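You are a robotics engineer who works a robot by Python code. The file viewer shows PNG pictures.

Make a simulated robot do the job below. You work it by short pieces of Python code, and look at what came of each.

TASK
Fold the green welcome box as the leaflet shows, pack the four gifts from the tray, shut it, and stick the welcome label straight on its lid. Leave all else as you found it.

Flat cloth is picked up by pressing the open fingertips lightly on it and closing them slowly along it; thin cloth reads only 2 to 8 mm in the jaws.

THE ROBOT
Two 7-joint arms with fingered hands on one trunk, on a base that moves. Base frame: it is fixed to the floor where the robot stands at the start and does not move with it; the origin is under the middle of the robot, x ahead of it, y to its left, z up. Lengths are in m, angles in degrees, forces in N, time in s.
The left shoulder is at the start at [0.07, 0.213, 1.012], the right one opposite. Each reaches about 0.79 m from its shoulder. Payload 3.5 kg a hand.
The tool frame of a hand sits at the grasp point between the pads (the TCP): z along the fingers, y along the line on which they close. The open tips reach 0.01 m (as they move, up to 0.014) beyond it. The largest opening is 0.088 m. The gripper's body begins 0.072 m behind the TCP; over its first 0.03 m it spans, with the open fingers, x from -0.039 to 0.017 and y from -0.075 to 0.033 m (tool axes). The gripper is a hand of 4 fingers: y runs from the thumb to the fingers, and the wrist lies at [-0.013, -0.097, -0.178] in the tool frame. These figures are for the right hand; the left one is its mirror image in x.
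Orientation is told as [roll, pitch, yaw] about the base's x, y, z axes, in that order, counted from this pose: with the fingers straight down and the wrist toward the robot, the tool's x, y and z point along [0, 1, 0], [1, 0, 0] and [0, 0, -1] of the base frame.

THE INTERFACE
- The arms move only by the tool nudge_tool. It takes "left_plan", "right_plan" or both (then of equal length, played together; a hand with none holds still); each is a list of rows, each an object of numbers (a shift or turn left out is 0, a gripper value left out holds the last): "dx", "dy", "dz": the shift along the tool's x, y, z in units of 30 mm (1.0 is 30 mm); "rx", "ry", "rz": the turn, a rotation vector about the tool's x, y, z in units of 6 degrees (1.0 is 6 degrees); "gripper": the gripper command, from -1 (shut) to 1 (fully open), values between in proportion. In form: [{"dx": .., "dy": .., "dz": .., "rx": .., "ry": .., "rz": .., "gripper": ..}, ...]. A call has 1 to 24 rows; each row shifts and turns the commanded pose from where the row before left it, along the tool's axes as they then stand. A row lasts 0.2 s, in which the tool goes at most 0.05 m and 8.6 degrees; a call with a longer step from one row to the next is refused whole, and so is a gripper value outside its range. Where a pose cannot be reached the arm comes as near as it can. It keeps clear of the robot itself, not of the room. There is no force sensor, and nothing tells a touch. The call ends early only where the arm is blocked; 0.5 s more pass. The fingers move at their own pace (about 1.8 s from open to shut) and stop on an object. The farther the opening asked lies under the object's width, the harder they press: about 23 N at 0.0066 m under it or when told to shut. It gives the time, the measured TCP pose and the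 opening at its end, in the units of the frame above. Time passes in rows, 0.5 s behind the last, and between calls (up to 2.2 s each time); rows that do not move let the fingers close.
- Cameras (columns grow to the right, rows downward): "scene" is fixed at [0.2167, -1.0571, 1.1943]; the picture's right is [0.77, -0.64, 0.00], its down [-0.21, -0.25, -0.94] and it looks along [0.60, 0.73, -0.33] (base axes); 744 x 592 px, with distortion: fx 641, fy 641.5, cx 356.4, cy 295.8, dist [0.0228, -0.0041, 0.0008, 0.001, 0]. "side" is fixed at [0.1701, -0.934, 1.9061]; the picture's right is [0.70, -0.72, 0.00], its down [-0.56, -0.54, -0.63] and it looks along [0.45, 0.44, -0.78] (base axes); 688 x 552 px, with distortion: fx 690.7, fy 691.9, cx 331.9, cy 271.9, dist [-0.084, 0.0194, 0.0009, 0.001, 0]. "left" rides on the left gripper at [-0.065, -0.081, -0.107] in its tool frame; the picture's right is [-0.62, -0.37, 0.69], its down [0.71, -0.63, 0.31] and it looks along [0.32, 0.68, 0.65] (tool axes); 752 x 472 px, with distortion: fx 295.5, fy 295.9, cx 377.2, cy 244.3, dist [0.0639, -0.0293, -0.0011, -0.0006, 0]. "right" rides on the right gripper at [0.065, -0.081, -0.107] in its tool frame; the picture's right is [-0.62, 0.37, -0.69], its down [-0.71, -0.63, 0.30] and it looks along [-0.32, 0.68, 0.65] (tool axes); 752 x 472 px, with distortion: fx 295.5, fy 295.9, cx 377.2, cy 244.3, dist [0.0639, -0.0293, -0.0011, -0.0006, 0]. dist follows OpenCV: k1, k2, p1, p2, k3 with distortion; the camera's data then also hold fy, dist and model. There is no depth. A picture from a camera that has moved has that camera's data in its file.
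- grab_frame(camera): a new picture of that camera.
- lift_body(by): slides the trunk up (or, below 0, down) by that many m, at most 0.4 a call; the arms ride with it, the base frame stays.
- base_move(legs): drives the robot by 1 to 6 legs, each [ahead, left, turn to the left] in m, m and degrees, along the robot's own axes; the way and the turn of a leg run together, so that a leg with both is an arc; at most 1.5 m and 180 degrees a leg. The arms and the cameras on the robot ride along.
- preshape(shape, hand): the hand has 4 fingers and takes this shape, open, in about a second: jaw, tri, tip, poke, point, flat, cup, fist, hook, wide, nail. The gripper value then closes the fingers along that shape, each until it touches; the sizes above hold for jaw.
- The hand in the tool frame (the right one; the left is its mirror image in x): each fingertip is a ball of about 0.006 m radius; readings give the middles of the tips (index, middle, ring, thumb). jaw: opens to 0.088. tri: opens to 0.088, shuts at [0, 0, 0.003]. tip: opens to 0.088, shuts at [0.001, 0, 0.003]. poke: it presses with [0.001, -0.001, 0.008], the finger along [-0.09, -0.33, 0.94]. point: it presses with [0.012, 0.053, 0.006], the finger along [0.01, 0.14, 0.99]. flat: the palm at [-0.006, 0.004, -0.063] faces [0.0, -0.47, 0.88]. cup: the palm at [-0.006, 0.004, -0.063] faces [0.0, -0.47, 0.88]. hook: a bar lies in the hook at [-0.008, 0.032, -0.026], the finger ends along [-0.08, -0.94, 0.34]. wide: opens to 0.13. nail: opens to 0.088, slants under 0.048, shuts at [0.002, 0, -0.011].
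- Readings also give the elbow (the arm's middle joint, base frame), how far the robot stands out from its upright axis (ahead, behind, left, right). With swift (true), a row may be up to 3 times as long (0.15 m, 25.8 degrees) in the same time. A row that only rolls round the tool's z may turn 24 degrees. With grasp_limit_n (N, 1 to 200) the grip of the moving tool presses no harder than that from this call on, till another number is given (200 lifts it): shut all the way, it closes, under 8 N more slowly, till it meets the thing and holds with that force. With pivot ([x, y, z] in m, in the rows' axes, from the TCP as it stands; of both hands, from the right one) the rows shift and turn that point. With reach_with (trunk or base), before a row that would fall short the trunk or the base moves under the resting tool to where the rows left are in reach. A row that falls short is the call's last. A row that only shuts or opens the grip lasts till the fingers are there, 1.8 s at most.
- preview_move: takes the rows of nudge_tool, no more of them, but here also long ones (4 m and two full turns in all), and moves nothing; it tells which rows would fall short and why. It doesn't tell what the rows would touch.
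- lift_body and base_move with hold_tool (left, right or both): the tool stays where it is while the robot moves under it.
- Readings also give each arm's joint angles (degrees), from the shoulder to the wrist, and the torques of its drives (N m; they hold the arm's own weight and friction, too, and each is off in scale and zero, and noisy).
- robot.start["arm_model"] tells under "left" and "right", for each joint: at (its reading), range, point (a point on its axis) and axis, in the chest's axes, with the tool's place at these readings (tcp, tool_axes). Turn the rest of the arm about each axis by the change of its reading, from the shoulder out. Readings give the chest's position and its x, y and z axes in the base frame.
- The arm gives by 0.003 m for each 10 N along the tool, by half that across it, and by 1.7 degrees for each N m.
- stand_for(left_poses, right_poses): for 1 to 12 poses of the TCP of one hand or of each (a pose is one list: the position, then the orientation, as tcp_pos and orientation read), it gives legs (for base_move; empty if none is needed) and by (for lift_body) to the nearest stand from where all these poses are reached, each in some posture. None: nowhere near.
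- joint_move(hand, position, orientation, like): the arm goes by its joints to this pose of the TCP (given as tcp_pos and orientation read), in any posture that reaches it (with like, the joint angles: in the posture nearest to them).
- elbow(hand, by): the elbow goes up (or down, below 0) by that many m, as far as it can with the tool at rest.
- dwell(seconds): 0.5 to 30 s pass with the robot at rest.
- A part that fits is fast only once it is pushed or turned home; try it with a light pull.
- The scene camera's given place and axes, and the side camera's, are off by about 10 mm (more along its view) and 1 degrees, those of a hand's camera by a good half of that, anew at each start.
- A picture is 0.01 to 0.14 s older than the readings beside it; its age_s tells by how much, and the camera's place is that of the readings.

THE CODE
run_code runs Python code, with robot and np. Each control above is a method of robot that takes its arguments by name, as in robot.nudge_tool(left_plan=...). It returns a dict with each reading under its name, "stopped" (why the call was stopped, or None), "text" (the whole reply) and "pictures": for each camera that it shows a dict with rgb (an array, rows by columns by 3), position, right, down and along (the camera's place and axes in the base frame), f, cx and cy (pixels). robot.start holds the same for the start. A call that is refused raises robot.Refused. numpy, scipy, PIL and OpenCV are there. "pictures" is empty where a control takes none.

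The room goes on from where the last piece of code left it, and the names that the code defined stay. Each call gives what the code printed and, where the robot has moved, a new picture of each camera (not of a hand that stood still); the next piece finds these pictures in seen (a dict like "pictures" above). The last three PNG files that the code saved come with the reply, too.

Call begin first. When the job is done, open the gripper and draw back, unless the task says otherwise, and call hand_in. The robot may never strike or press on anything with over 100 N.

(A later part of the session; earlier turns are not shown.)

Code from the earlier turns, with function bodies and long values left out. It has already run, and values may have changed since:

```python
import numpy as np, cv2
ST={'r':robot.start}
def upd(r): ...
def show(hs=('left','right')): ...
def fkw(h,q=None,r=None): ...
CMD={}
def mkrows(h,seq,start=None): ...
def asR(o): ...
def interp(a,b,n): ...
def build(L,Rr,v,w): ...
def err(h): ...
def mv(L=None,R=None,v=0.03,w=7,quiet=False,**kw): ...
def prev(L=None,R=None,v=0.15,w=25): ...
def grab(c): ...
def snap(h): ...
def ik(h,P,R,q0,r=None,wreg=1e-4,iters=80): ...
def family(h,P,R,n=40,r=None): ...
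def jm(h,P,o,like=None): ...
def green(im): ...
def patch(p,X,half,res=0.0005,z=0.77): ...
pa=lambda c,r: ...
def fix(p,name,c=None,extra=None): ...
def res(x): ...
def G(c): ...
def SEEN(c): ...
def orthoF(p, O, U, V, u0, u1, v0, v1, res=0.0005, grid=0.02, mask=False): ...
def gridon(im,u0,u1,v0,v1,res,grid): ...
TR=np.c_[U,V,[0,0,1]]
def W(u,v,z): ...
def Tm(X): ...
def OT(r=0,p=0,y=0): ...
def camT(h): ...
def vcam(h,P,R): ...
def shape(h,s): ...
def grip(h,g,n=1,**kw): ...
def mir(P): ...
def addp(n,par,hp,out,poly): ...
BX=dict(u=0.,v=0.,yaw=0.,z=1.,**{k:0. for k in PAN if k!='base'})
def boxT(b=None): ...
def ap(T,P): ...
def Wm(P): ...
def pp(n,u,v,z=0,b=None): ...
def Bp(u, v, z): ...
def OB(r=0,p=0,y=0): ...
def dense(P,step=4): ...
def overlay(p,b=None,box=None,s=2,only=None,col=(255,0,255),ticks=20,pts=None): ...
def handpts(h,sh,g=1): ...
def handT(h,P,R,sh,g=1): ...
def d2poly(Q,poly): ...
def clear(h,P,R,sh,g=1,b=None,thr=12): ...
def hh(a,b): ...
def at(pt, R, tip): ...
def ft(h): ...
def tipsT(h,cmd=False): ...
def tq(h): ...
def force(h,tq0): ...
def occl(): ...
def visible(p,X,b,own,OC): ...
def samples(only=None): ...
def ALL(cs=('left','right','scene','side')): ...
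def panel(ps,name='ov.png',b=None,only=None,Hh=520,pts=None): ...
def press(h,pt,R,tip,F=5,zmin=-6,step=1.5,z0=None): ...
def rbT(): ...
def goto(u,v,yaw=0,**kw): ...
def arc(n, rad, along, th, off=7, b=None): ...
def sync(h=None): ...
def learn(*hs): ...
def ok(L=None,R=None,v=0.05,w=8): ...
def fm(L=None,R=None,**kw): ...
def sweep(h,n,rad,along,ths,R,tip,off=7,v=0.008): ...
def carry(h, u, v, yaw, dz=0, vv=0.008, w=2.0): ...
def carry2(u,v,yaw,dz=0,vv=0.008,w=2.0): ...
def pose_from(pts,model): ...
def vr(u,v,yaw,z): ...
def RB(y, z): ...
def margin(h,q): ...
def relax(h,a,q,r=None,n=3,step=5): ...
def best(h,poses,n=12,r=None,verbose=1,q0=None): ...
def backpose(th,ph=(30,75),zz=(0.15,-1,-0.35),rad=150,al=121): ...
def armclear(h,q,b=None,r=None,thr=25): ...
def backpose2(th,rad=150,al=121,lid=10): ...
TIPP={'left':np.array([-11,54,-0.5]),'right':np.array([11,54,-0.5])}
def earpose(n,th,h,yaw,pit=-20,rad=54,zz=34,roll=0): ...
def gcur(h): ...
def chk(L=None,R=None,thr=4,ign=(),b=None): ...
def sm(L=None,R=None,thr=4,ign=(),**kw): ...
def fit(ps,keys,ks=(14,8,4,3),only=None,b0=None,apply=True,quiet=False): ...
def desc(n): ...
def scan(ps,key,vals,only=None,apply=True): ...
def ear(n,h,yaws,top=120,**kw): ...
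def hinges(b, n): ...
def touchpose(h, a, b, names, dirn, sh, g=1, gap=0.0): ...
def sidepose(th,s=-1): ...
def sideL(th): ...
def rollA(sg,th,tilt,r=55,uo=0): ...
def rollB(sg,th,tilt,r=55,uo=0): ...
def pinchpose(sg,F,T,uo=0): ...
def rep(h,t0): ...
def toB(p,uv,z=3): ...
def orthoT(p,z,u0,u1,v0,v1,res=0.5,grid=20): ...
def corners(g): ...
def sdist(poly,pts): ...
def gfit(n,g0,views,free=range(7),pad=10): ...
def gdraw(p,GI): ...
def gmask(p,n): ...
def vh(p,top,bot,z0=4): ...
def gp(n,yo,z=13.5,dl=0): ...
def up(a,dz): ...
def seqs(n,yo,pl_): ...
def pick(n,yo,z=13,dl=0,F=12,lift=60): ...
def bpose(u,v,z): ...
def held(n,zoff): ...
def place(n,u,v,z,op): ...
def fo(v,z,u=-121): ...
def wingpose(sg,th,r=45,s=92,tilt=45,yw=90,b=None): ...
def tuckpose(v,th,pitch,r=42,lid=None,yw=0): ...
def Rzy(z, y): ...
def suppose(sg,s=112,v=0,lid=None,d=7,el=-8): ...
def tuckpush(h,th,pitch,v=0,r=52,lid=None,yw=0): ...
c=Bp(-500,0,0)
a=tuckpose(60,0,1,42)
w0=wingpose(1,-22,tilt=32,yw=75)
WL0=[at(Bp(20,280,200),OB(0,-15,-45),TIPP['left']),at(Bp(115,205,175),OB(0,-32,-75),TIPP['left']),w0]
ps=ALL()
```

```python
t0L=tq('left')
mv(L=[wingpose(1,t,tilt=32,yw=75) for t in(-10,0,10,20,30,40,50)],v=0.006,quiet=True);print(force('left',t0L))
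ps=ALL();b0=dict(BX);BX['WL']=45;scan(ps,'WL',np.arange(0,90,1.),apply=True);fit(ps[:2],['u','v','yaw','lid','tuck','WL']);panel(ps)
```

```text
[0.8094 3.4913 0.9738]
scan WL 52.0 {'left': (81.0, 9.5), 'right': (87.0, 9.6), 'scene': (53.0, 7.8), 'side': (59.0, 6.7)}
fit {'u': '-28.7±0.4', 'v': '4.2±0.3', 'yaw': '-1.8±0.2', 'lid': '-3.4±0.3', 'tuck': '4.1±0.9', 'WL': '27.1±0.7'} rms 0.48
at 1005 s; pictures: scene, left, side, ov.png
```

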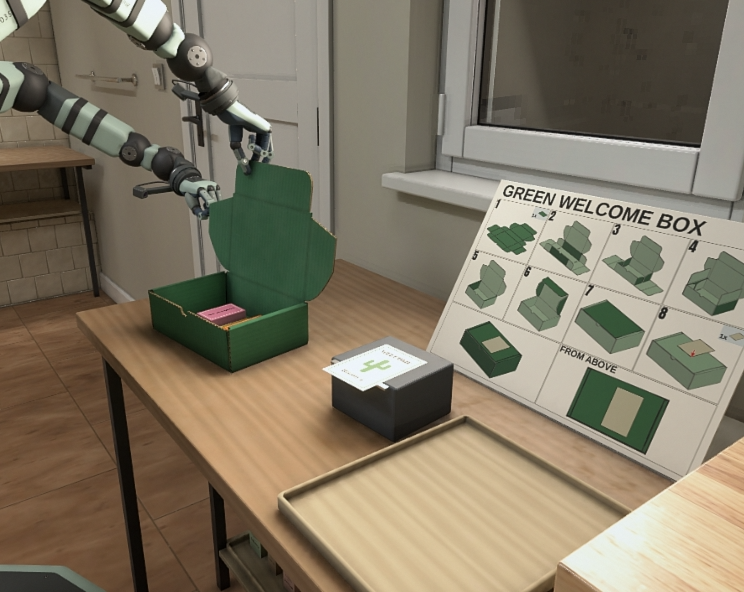

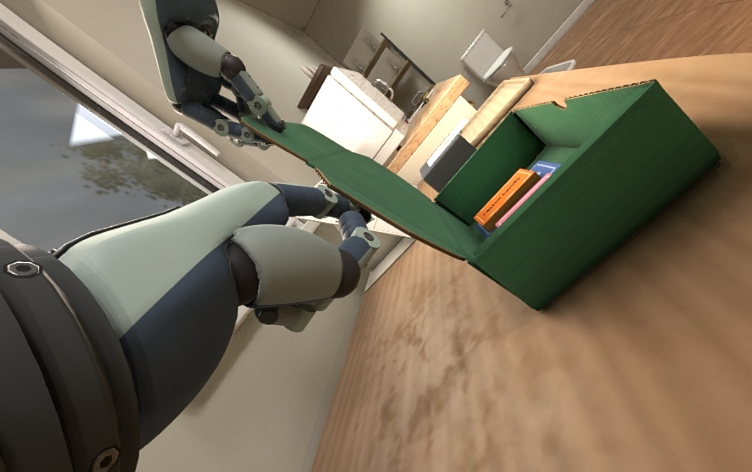

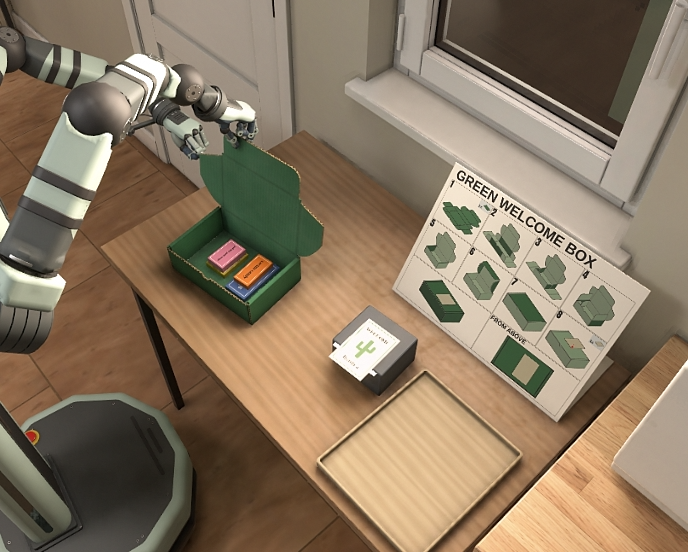

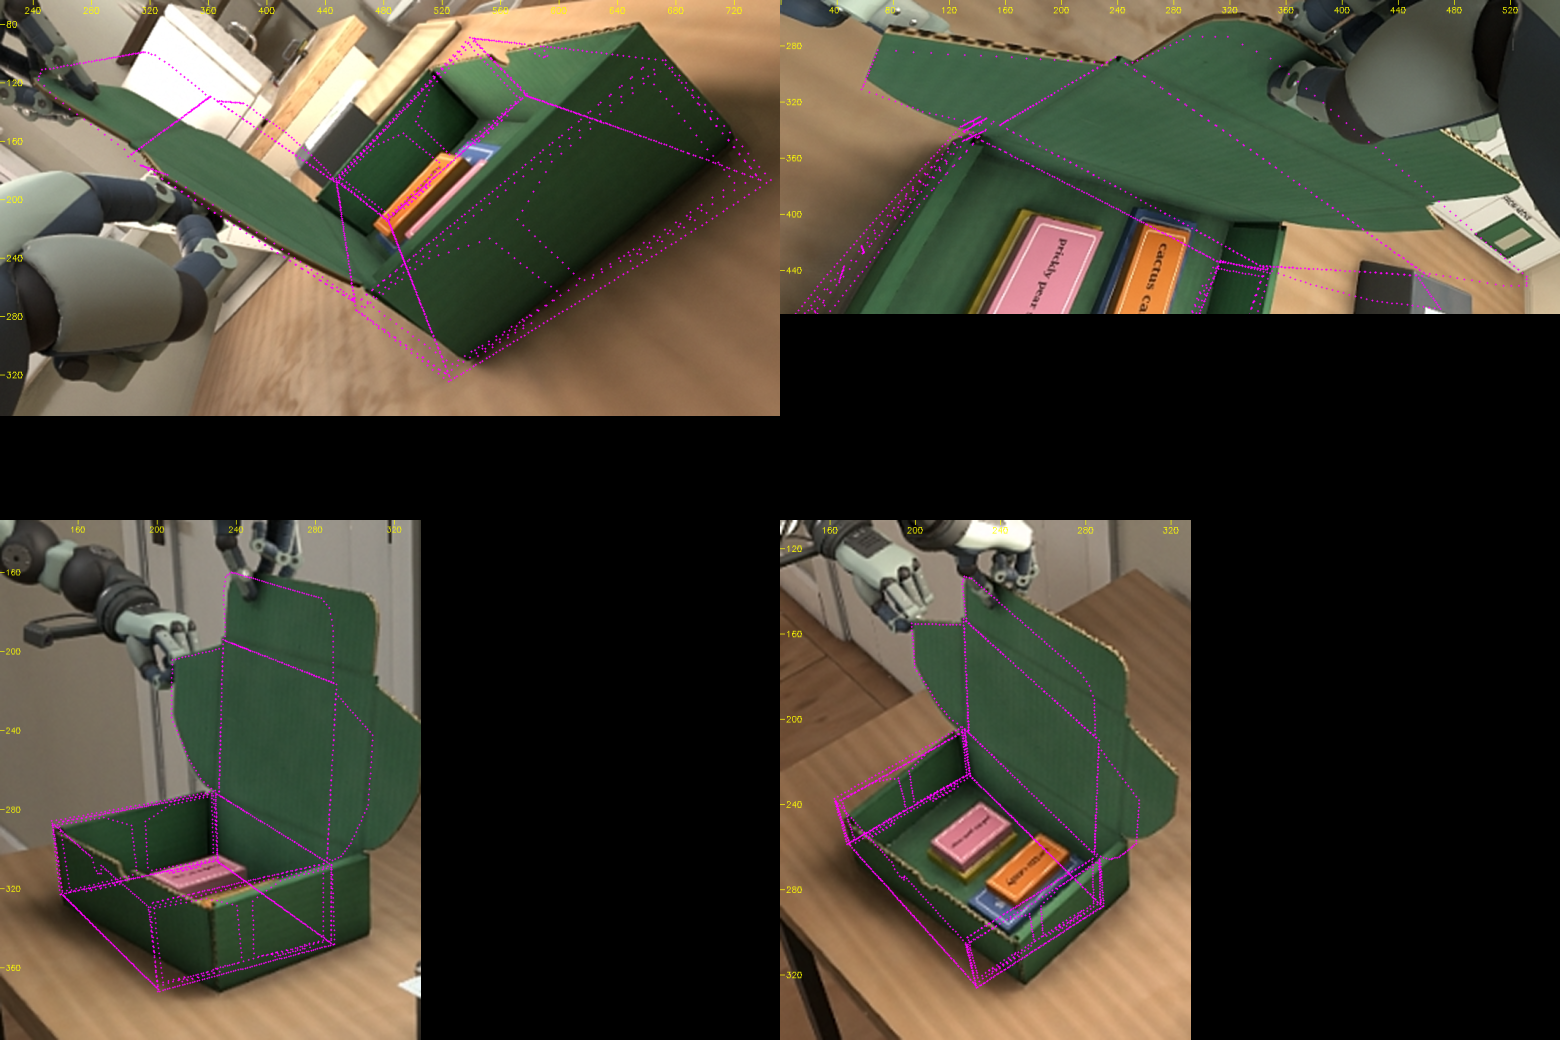

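```python
BX.update(b0)
piv=pp('tuck',330,60,0)[:2];best_=None
for dy in(16,20,24,28):
    b=dict(b0);c,s=np.cos(np.radians(dy)),np.sin(np.radians(dy));d=np.array([b0['u'],b0['v']])-piv;b['u'],b['v']=piv+[c*d[0]-s*d[1],s*d[0]+c*d[1]];b['yaw']+=dy;b['WL']=50-dy
    bb=fit(ps,['u','v','yaw','lid','tuck','WL'],b0=b,apply=False)
    if dy==24: BX.update(bb)
fit(ps,['u','v','yaw','z','roll','pitch','lid','tuck','WL'],apply=False)
panel(ps)
```

```text
fit {'u': '-16.8±0.2', 'v': '-10.7±0.1', 'yaw': '7.7±0.1', 'lid': '-5.3±0.1', 'tuck': '-1.2±0.6', 'WL': '14.2±0.5'} rms 1.04
fit {'u': '-17.1±0.2', 'v': '-10.9±0.1', 'yaw': '8.1±0.1', 'lid': '-6.2±0.2', 'tuck': '0.8±0.6', 'WL': '14.1±0.5'} rms 1.04
fit {'u': '-16.3±0.2', 'v': '-11.1±0.1', 'yaw': '9.0±0.1', 'lid': '-6.2±0.2', 'tuck': '2.8±0.6', 'WL': '37.4±0.6'} rms 1.0
fit {'u': '-16.1±0.2', 'v': '-11.1±0.1', 'yaw': '9.6±0.1', 'lid': '-6.8±0.2', 'tuck': '4.7±0.7', 'WL': '36.9±0.7'} rms 0.96
fit {'u': '-18.2±0.2', 'v': '-10.9±0.1', 'yaw': '8.6±0.1', 'z': '4.3±0.1', 'roll': '0.6±0.1', 'pitch': '-0.2±0.1', 'lid': '-7.7±0.2', 'tuck': '6.2±0.5', 'WL': '37.4±0.7'} rms 0.92
at 1005 s; pictures: ov.png
```

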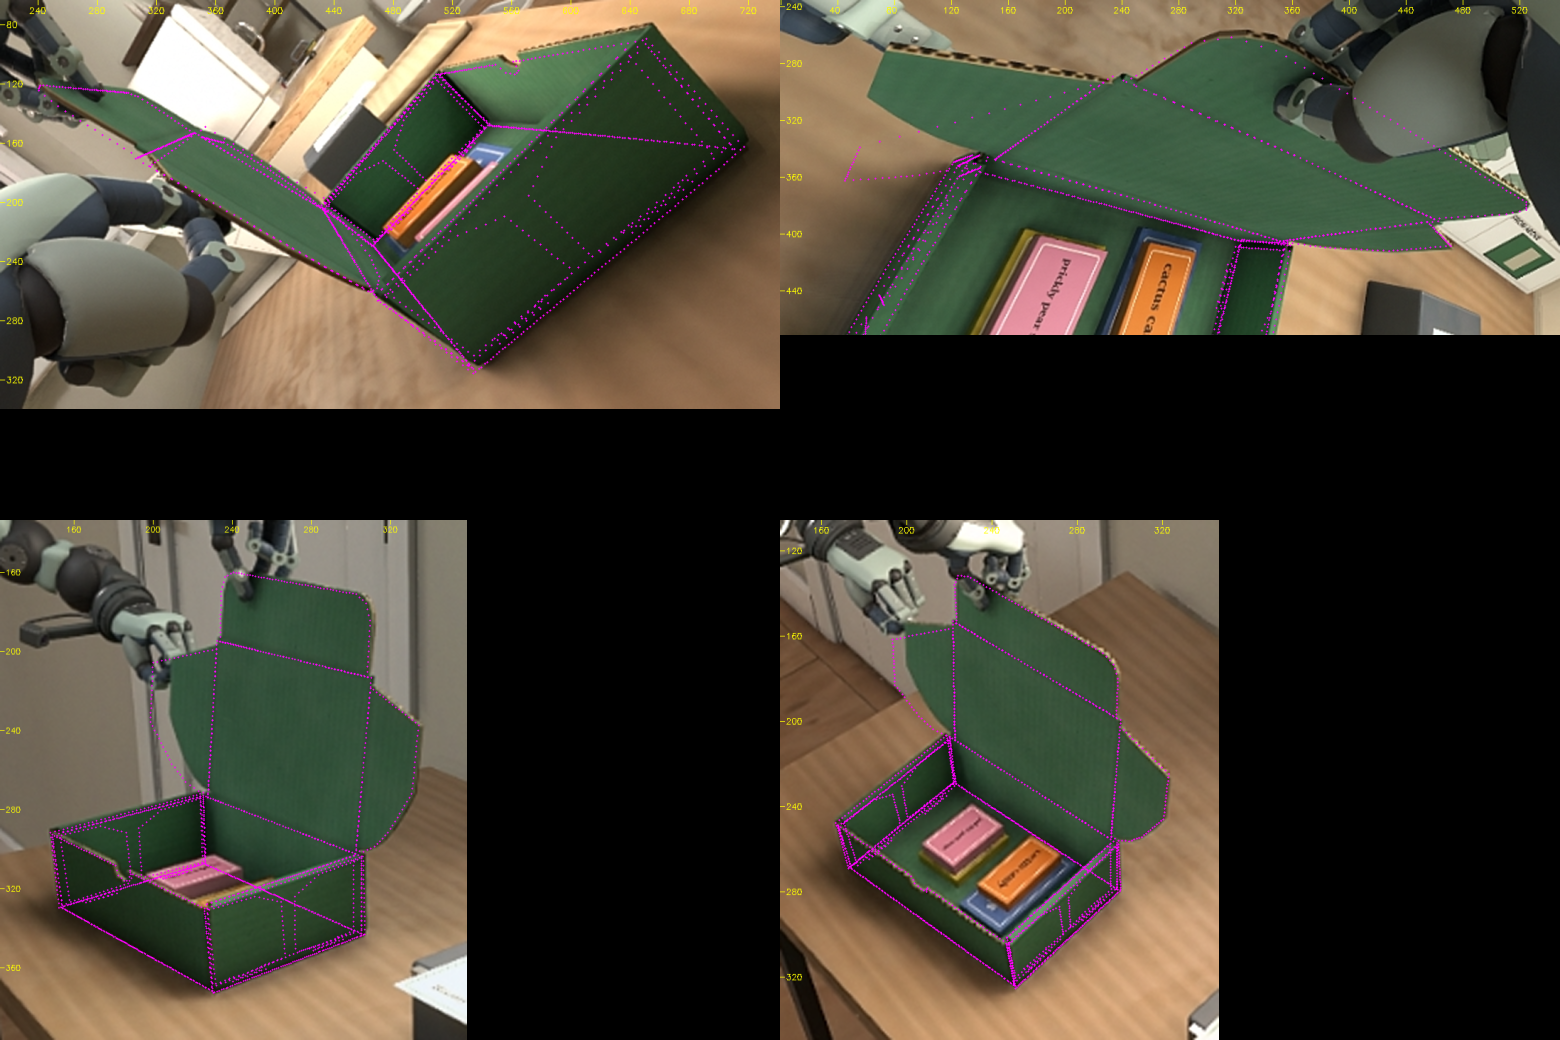

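```python
BX['WL']=14
P,R=CMD['left'];mv(L=(P+TR@np.array([22,22,0])/1000,R),v=0.006,quiet=True)
P,R=CMD['right'];mv(R=(P+[0,0,-0.003],R),v=0.002,quiet=True)
grip('right',-0.1,n=3)
mv(R=up(CMD['right'],55),v=0.012,quiet=True)
P,R=CMD['left'];mv(L=(P+TR@np.array([10,50,10])/1000,R),v=0.015,quiet=True)
upd(robot.dwell(seconds=1))
ps=ALL();BX['WL']=3;BX['tuck']=0;BX['lid']=-3
fit(ps,['u','v','yaw','lid','tuck','WL']);fit(ps[:2],['u','v','yaw','lid','tuck','WL']);panel(ps)
```

```text
fit {'u': '-10.4±0.2', 'v': '-5.3±0.1', 'yaw': '7.4±0.1', 'lid': '-2.6±0.2', 'tuck': '-2.0±0.6', 'WL': '13.4±0.5'} rms 1.06
fit {'u': '-12.0±0.2', 'v': '-5.5±0.2', 'yaw': '8.3±0.1', 'lid': '-1.3±0.1', 'tuck': '-6.9±0.5', 'WL': '7.5±0.5'} rms 0.99
at 1013 s; pictures: scene, right, left, side, ov.png
```

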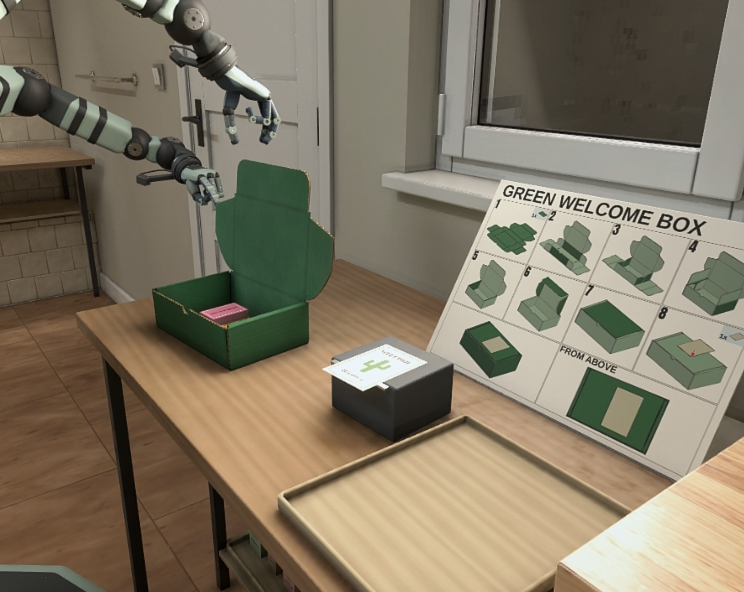

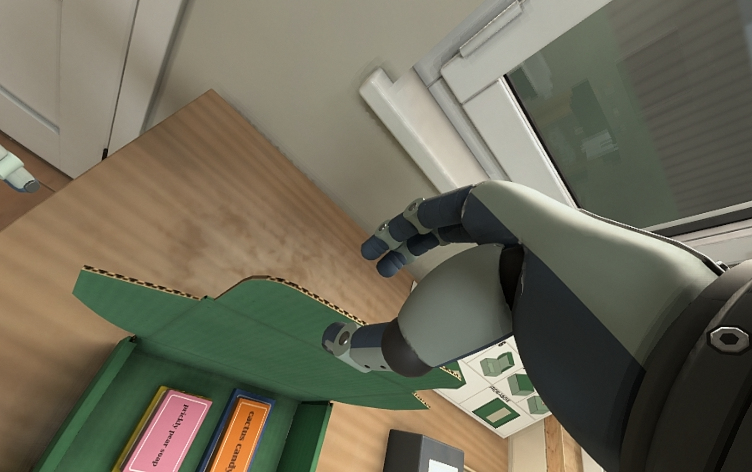

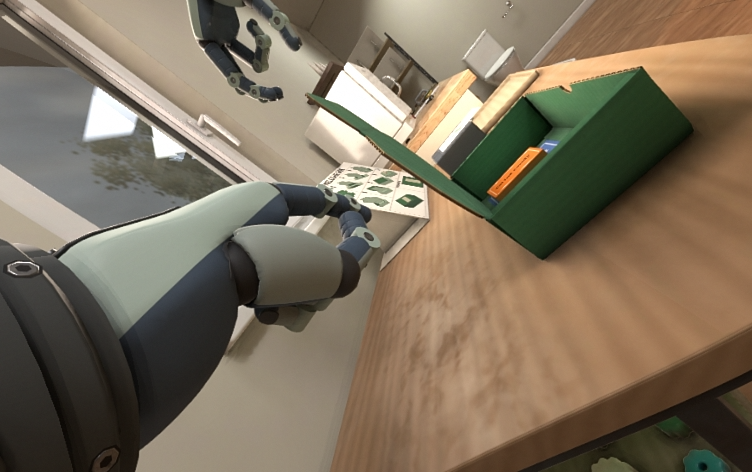

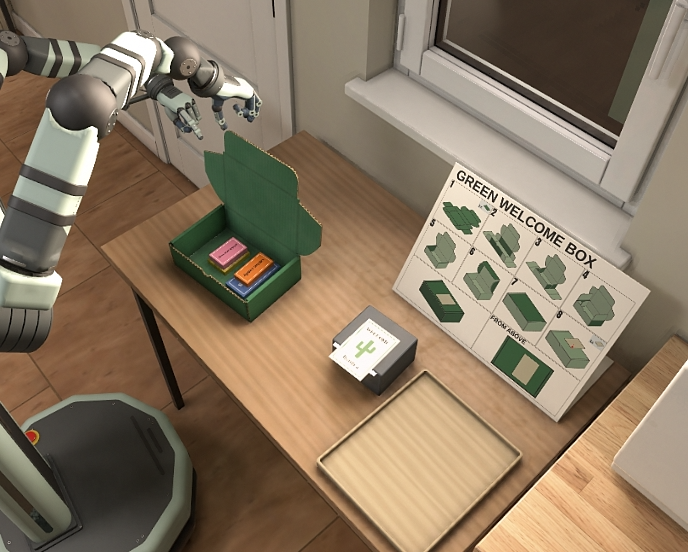

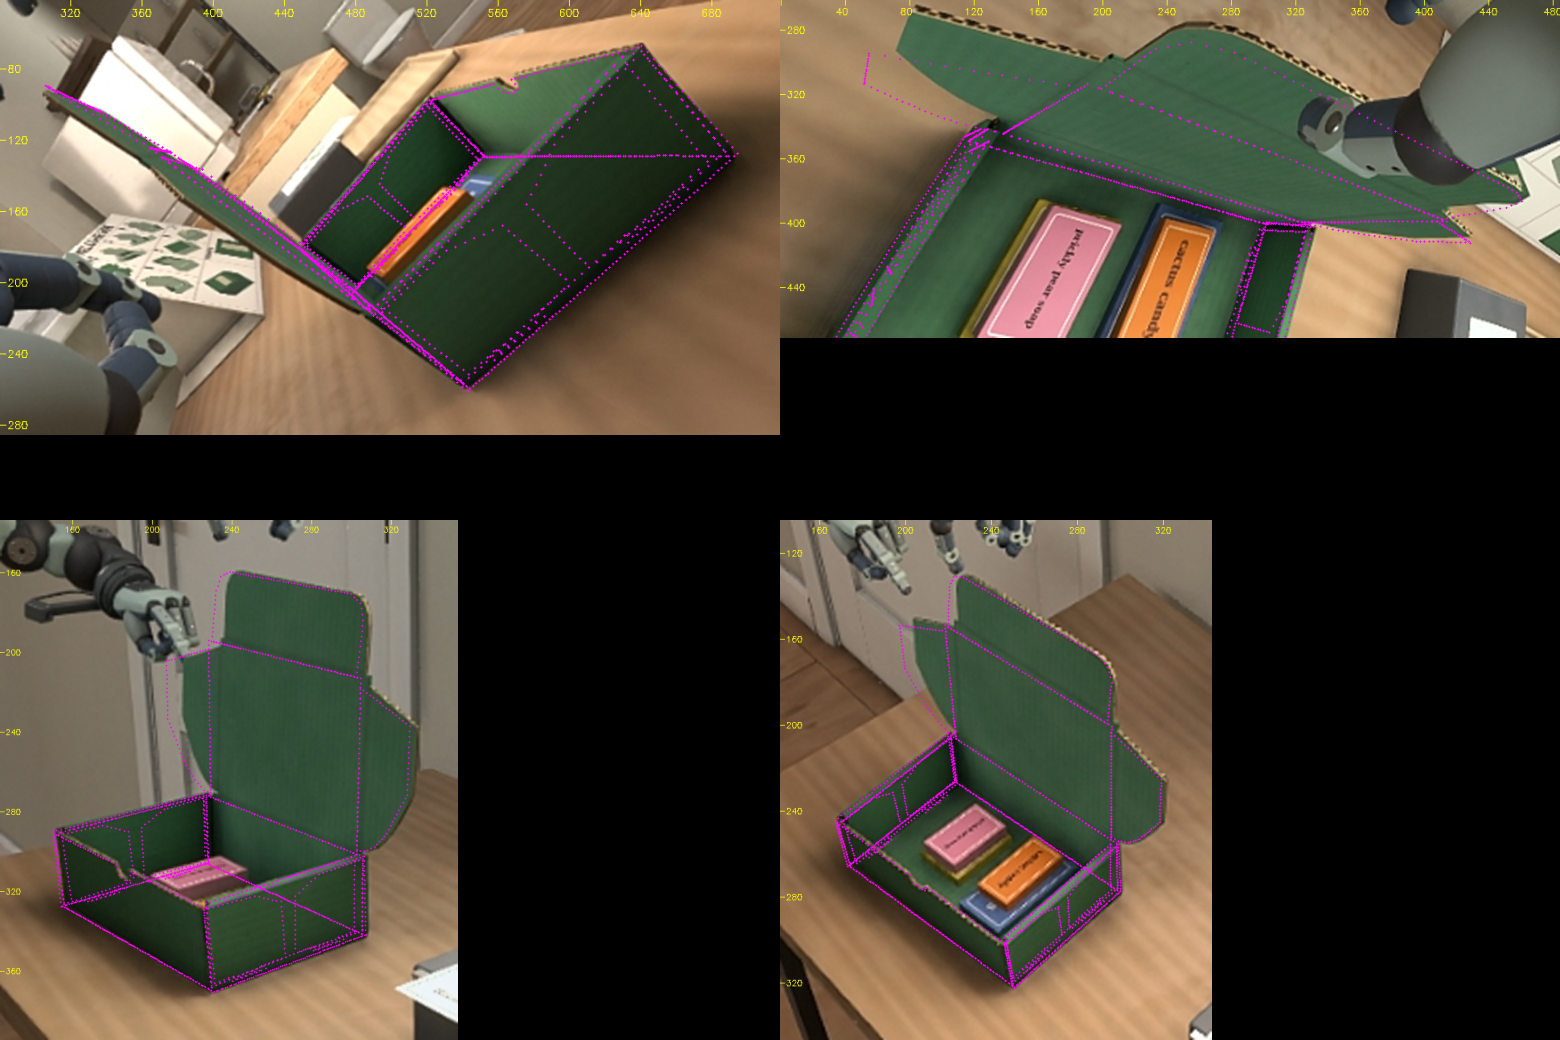

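```python
BX.update(WL=2,tuck=1,lid=-5,yaw=6.5)
fit(ps,['u','v','yaw','lid']);fit(ps,['u','v','yaw','lid','tuck','WL'],ks=(6,4,3))
sm(R=[at(Bp(-10,30,320),OB(0,0,0),[0,0,3]),at(Bp(-60,10,170),OB(0,0,10),[0,0,3])],L=at(Bp(0,260,190),OB(0,-25,-70),TIPP['left']))
c=Bp(-520,20,0);goto(c[0],c[1],BX['yaw'])
sm(R=at(Bp(-75,45,110),OB(0,0,0),[0,0,3]),L=at(Bp(60,230,150),OB(0,-32,-75),TIPP['left']))
show()
ps=ALL();fit(ps[:2],['u','v','yaw','lid','F']);fit(ps[2:],['u','v','yaw','lid','tuck','WL'],apply=False);panel(ps)
```

```text
fit {'u': '-12.0±0.1', 'v': '-5.0±0.1', 'yaw': '6.4±0.0', 'lid': '-4.3±0.1'} rms 1.05
fit {'u': '-12.0±0.1', 'v': '-5.0±0.1', 'yaw': '6.3±0.1', 'lid': '-4.0±0.1', 'tuck': '-0.2±0.5', 'WL': '1.7±0.4'} rms 1.04
left [0.6731, 0.1651, 0.9303] [0.0, -24.9, -67.0] gap 0.0807 err mm [ 1.1 -1.5  0.8] deg [ 0.1  0.  -0. ]
right [0.6359, -0.1354, 0.9361] [0.0, 0.2, 13.1] gap 0.0388 err mm [ 1.6 -0.   0.3] deg [-0.   0.2  0.1]
base [-516.3942  -39.4178    6.3834] None
left [0.7422, 0.1401, 0.885] [0.2, -32.2, -72.1] gap 0.0807 err mm [3.4 2.7 1.2] deg [-0.1 -0.2 -0. ]
right [0.6185, -0.1011, 0.8755] [-0.1, 0.1, 2.9] gap 0.0388 err mm [ 1.   0.1 -0.3] deg [-0.1  0.1 -0.1]
left [0.7422, 0.1401, 0.885] [0.2, -32.2, -72.1] gap 0.0807 point q [86.6, 51.7, 54.4, 60.9, -20.3, -61.2, -96.0] elb [0.4364, 0.2946, 1.1221]
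right [0.6185, -0.1011, 0.8755] [-0.1, 0.1, 2.9] gap 0.0388 tri q [125.1, -15.0, 49.4, 115.1, 53.4, 17.7, 35.1] elb [0.5071, -0.2465, 1.2983]
t 1019.9 stopped None base [0.1891, -0.1477, 3.1] chest [0.1962, -0.1472, 1.15]
fit {'u': '-11.4±0.2', 'v': '-6.7±0.2', 'yaw': '7.0±0.1', 'lid': '-3.3±0.1', 'F': '87.2±0.2'} rms 0.79
fit {'u': '-9.5±0.2', 'v': '-4.9±0.2', 'yaw': '7.2±0.1', 'lid': '-4.1±0.2', 'tuck': '2.3±0.9', 'WL': '1.6±0.7'} rms 0.94
at 1020 s; pictures: scene, right, left, side, ov.png
```

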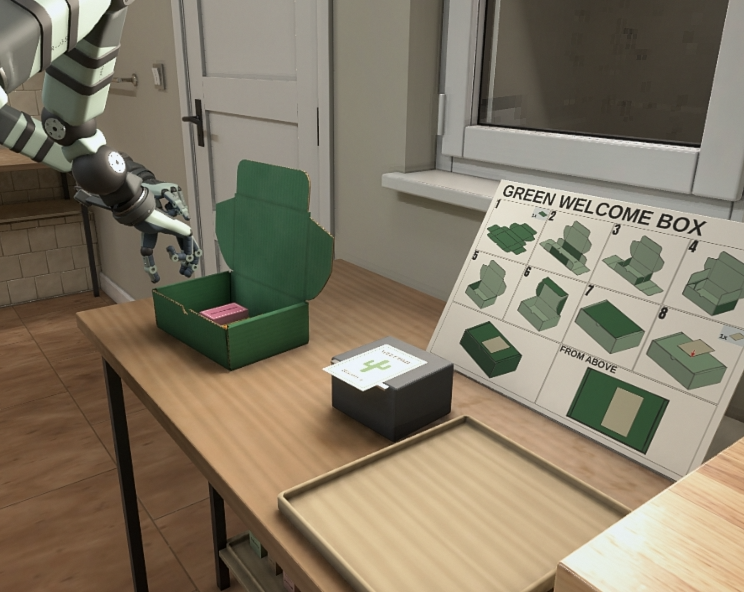

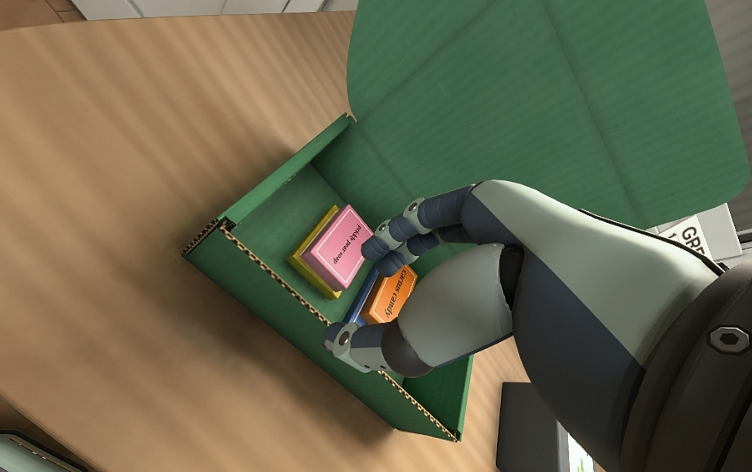

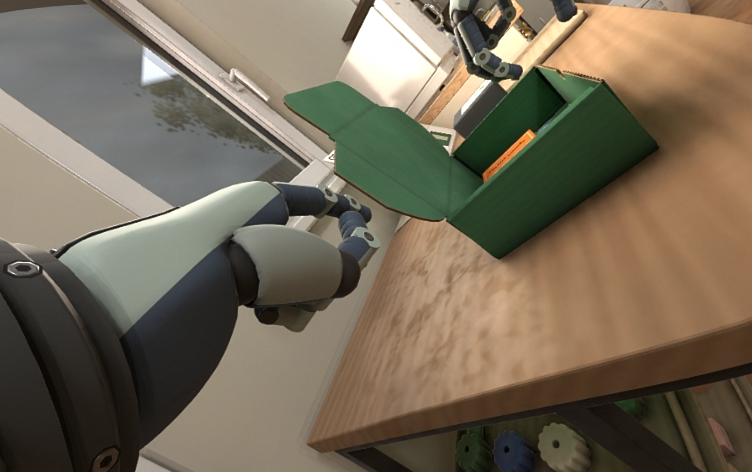

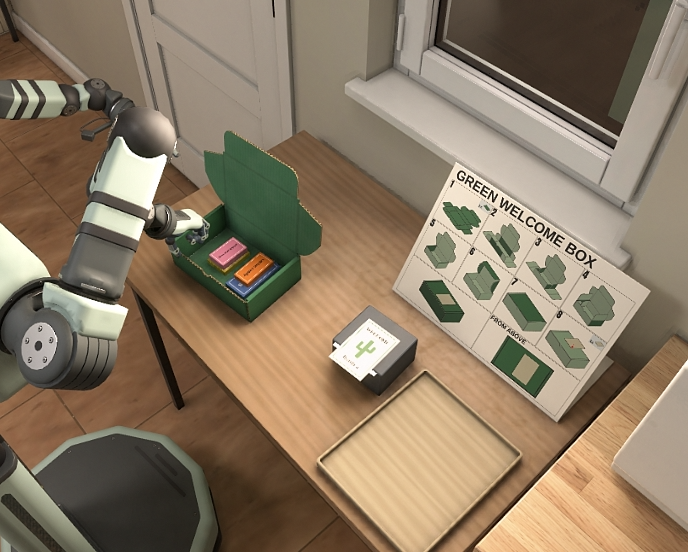

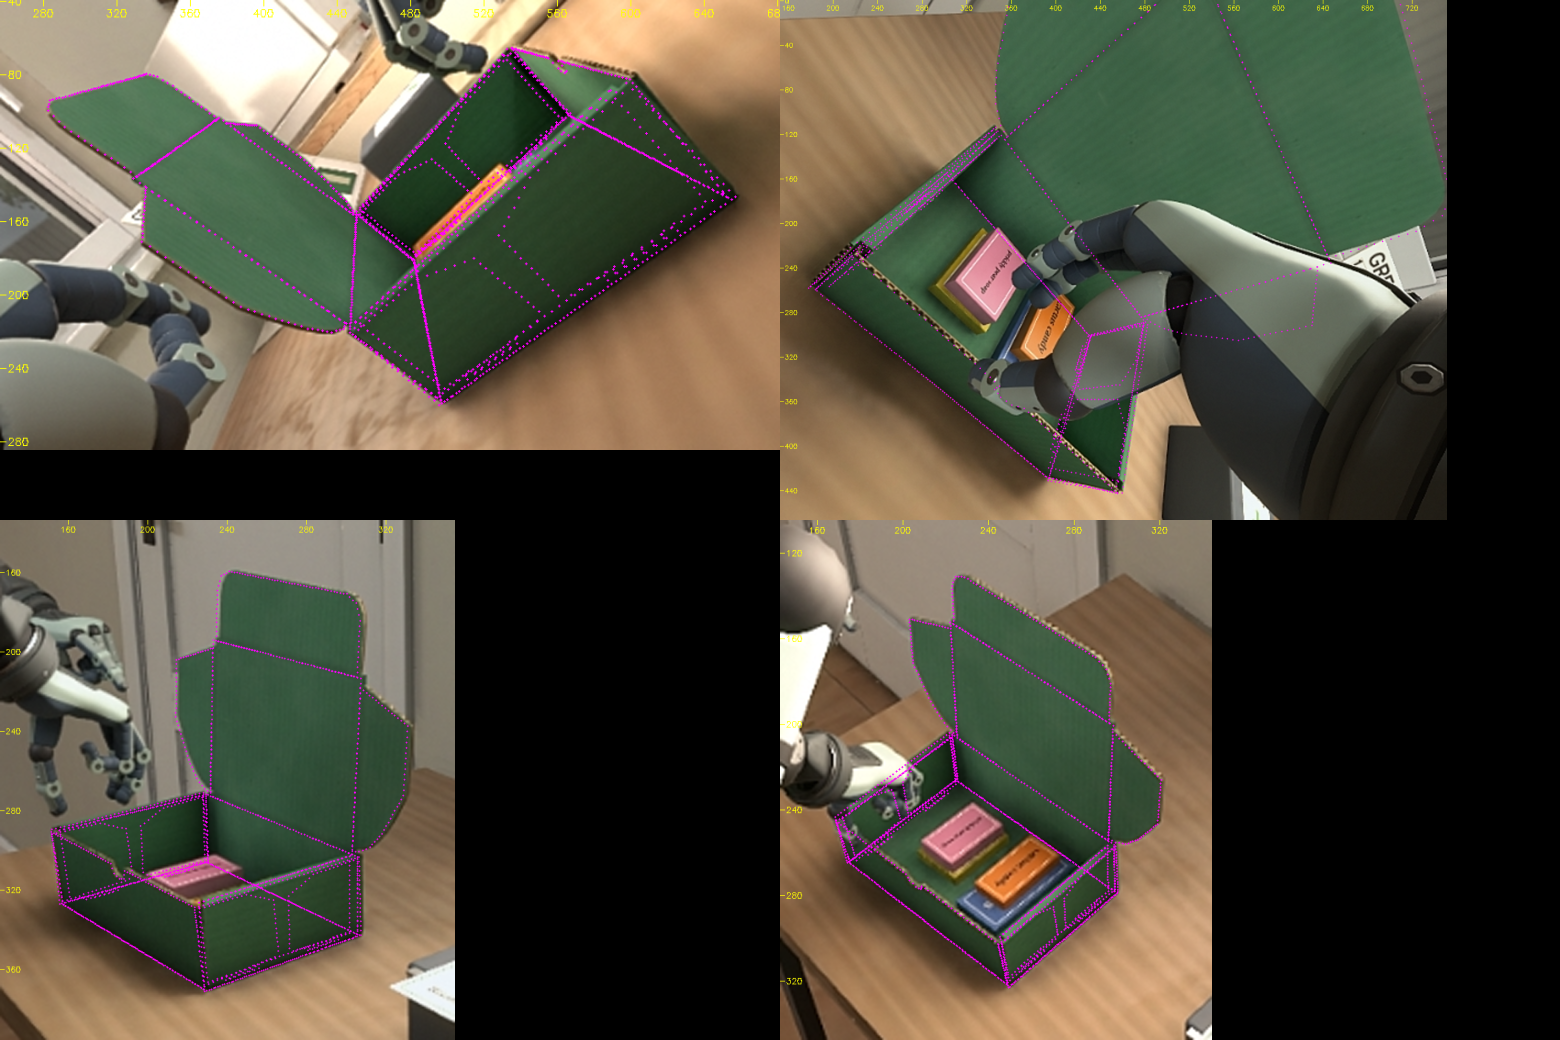

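```python
BX['F']=88
def holdF(h,v,yw=0,F=8):
    k={'left':'L','right':'R'}[h];R=OB(0,0,yw);pt=Bp(-76,v,51)
    sm(**{k:[at(pt+[0,0,35],R,[0,-0.5,3]),at(pt,R,[0,-0.5,3])]},v=0.012,thr=1,quiet=True);t0=tq(h)
    grip(h,-1,grasp_limit_n=23);grip(h,-1,n=2);print(ST['r'][h+'_finger_gap'],np.round(force(h,t0),1))
    for dz in(-1.5,-3,-4.5,-6):
        mv(**{k:at(pt+[0,0,dz],R,[0,-0.5,3])},v=0.002,quiet=True);f=force(h,t0);print(dz,np.round(f,1))
        if f[2]>F:break
    return t0
t0R=holdF('right',45)
WP=dict(r=40,s=52,tilt=32,yw=80)
sm(L=[at(Bp(125,205,130),OB(0,-32,-80),TIPP['left']),wingpose(1,-24,**WP)])
ps=ALL();fit(ps[:2],['u','v','yaw','lid']);b0=dict(BX)
mv(L=[wingpose(1,t,**WP) for t in(-10,0,10,20,30,40,50)],v=0.006,quiet=True);print(force('right',t0R))
ps=ALL();BX['WL']=30;BX['lid']=8
scan(ps,'lid',np.arange(-8,30,1.),apply=True);scan(ps,'WL',np.arange(0,70,1.),apply=True);fit(ps,['u','v','yaw','lid','WL']);panel(ps)
```

```text
0.0001 [-0.6 -1.   1.2]
-1.5 [ 0.  -0.7  1.5]
-3 [-2.6 -2.1  7.3]
-4.5 [-1.3 -0.8  9.2]
PREVIEW ['left hand would fall short: row 2 (row 2: the arm is stretched; short by 0.01 m and 1.0 degrees; another posture of the arm reaches the last pose; with reach_with the robot looks for a place from which the rows are in reach)']
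Traceback (most recent call last):
  File "code125", line 12, in <module>
    sm(L=[at(Bp(125,205,130),OB(0,-32,-80),TIPP['left']),wingpose(1,-24,**WP)])
    ~~^^^^^^^^^^^^^^^^^^^^^^^^^^^^^^^^^^^^^^^^^^^^^^^^^^^^^^^^^^^^^^^^^^^^^^^^^
  File "code51", line 18, in sm
    return fm(L,R,**kw)
  File "code28", line 12, in fm
    if not ok(L,R): raise RuntimeError('not in reach; nothing moved')
                    ^^^^^^^^^^^^^^^^^^^^^^^^^^^^^^^^^^^^^^^^^^^^^^^^^
RuntimeError: not in reach; nothing moved
at 1026 s; pictures: scene, right, side
```

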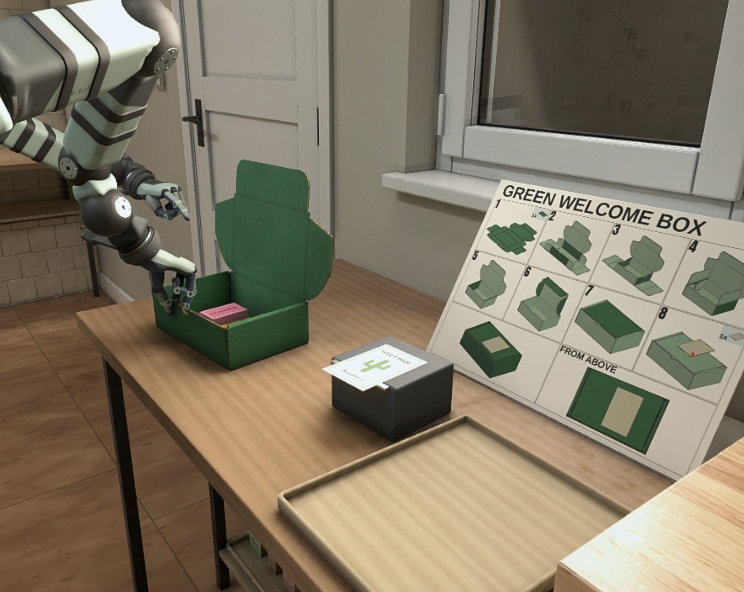

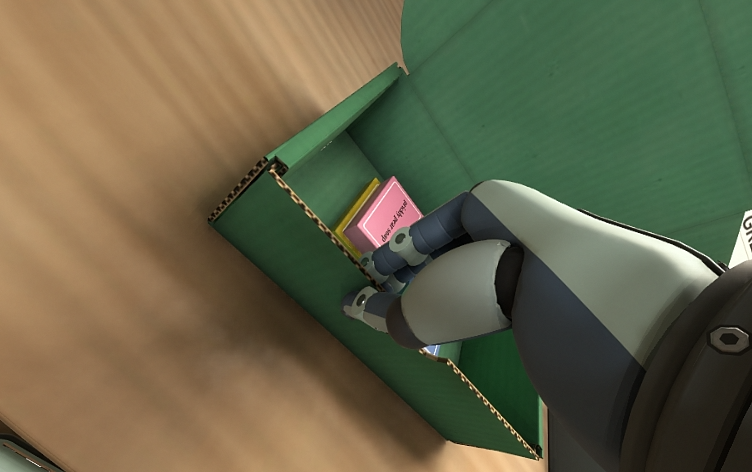

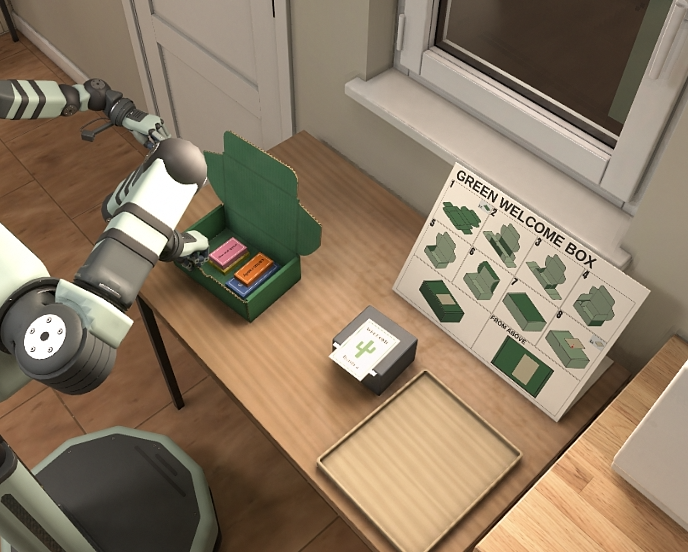

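```python
WP=dict(r=40,s=52,tilt=30,yw=76)
sm(L=[at(Bp(103,188,128),OB(0,-30,-74),TIPP['left']),wingpose(1,-24,**WP)])
ps=ALL();fit(ps[:2],['u','v','yaw','lid']);b0=dict(BX)
mv(L=[wingpose(1,t,**WP) for t in(-10,0,10,20,30,40,50)],v=0.006,quiet=True);print(force('right',t0R))
ps=ALL();BX['WL']=30;BX['lid']=8;fit(ps,['u','v','yaw'],only=['base','F','SL','SR','TL','TR','IL','IR','B'])
scan(ps,'lid',np.arange(-8,30,1.),apply=True);scan(ps,'WL',np.arange(0,70,1.),apply=True);fit(ps,['u','v','yaw','lid','WL']);panel(ps)
```

```text
left [0.7838, 0.0487, 0.8542] [-0.1, -29.7, -72.1] gap 0.0807 err mm [-3.2 -0.2 -0.2] deg [0.3 0.2 0.1]
fit {'u': '-12.3±0.2', 'v': '-4.9±0.1', 'yaw': '6.9±0.1', 'lid': '-3.0±0.1'} rms 0.69
[-2.7117 -1.6552  8.3957]
fit {'u': '-11.8±0.2', 'v': '-4.7±0.1', 'yaw': '7.8±0.1'} rms 0.96
scan lid 14.0 {'left': (16.0, 37.4), 'right': (13.0, 2.4), 'scene': (14.0, 63.4), 'side': (15.0, 38.4)}
scan WL 25.0 {'left': (27.0, 15.4), 'right': (33.0, 1.3), 'scene': (20.0, 16.1), 'side': (21.0, 3.4)}
fit {'u': '-11.4±0.2', 'v': '-4.7±0.1', 'yaw': '7.1±0.1', 'lid': '14.1±0.1', 'WL': '26.9±0.4'} rms 0.9
at 1031 s; pictures: scene, left, side, ov.png
```

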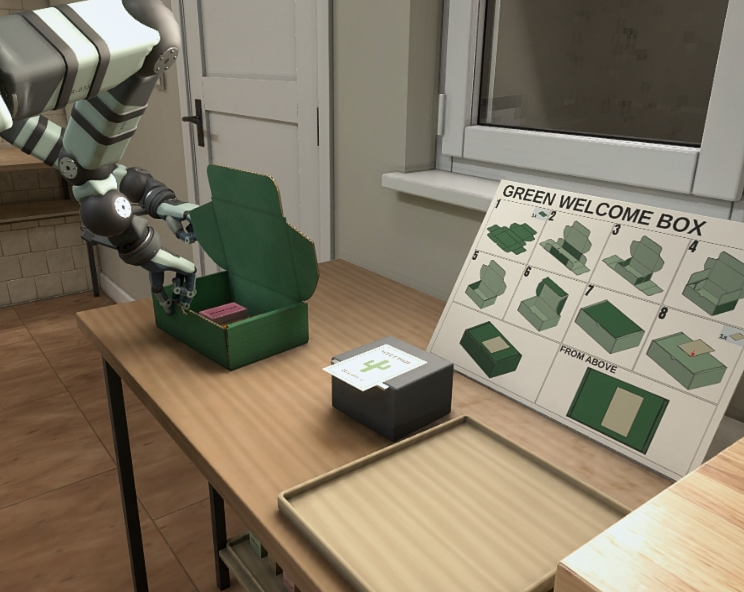

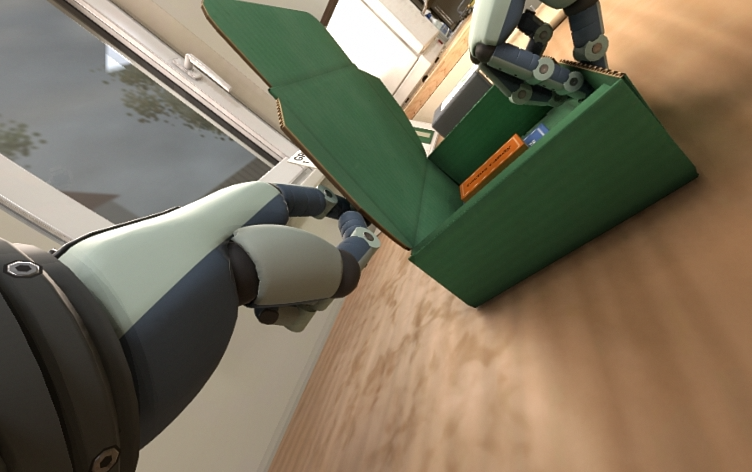

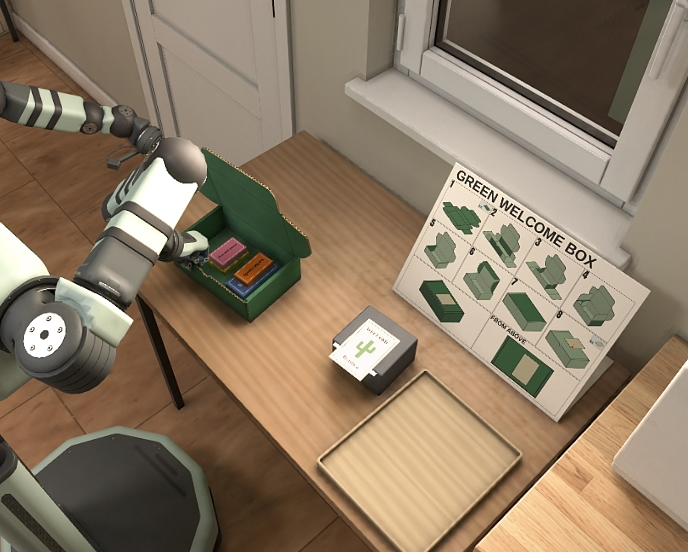

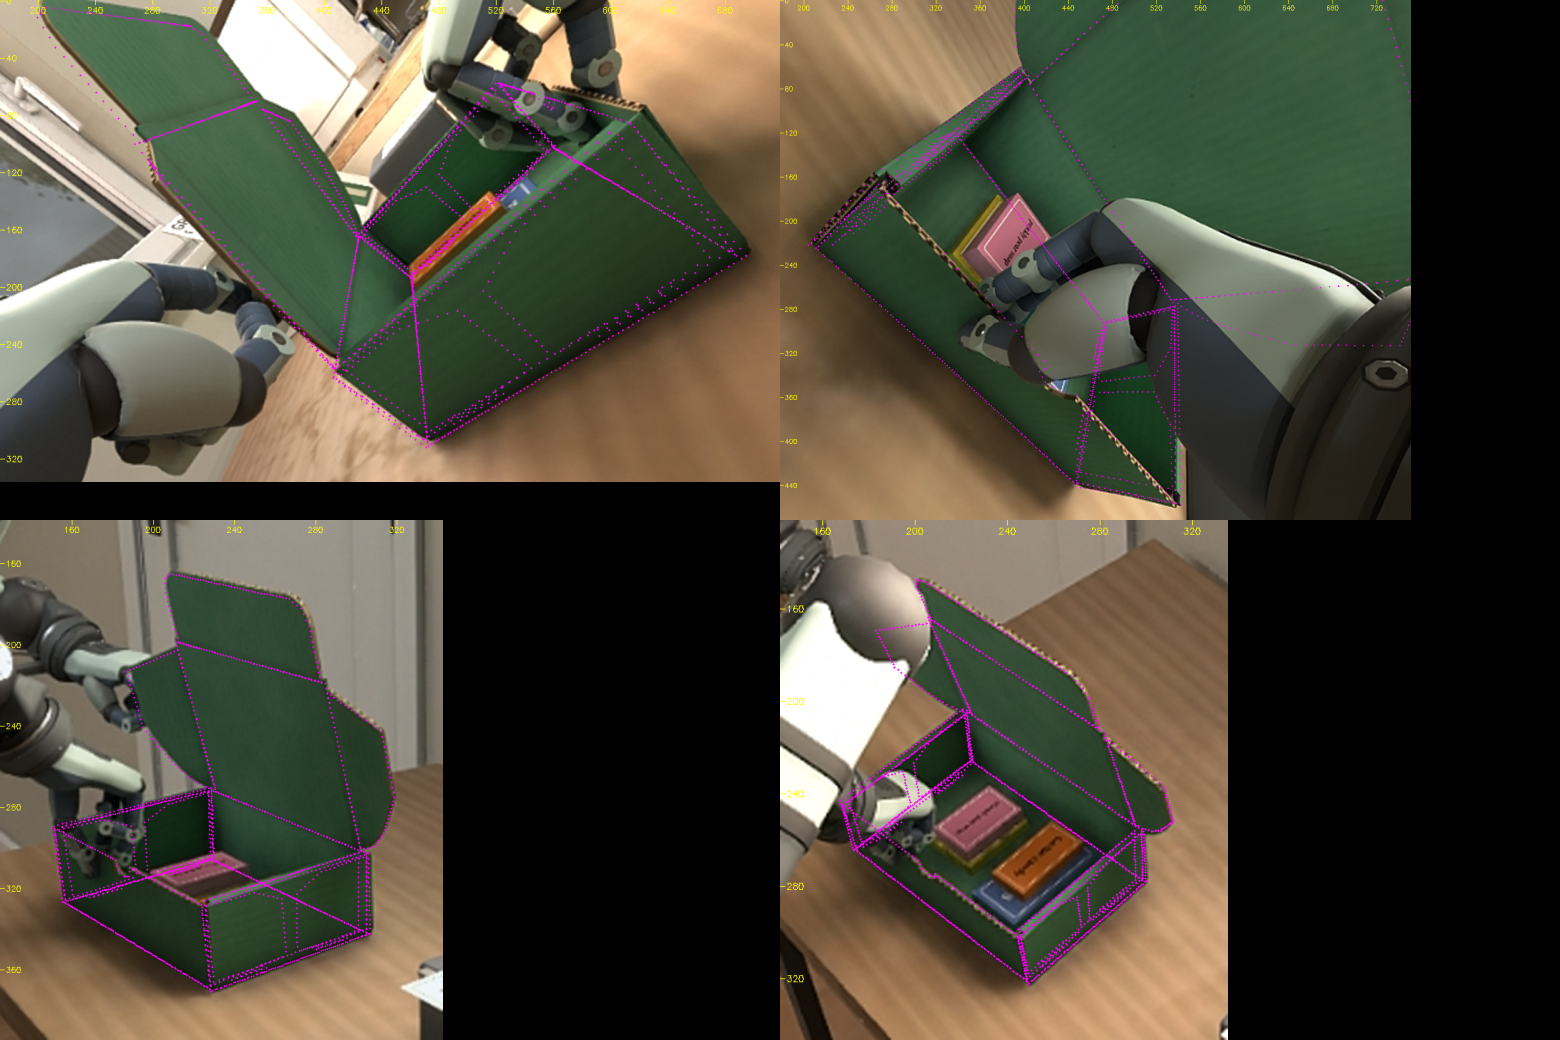

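```python
mv(L=[wingpose(1,t,b=b0,**WP) for t in(60,70,80,90)],v=0.005,quiet=True);print(force('right',t0R))
ps=ALL();BX['WL']=80;BX['lid']=8
scan(ps,'lid',np.arange(-8,30,1.),apply=True);scan(ps,'WL',np.arange(40,110,1.),apply=True);fit(ps,['u','v','yaw','lid','WL']);panel(ps)
```

```text
[-2.7523 -2.7759  7.1772]
scan lid 29.0 {'left': (6.0, 3.6), 'right': (24.0, 3.8), 'scene': (29.0, 38.5), 'side': (29.0, 21.3)}
scan WL 93.0 {'left': (73.0, 2.5), 'right': (87.0, 3.7), 'scene': (93.0, 0.9), 'side': (97.0, 2.5)}
fit {'u': '-11.3±0.2', 'v': '-4.4±0.1', 'yaw': '6.7±0.1', 'lid': '31.9±0.1', 'WL': '83.0±0.8'} rms 0.93
at 1033 s; pictures: scene, left, side, ov.png
```

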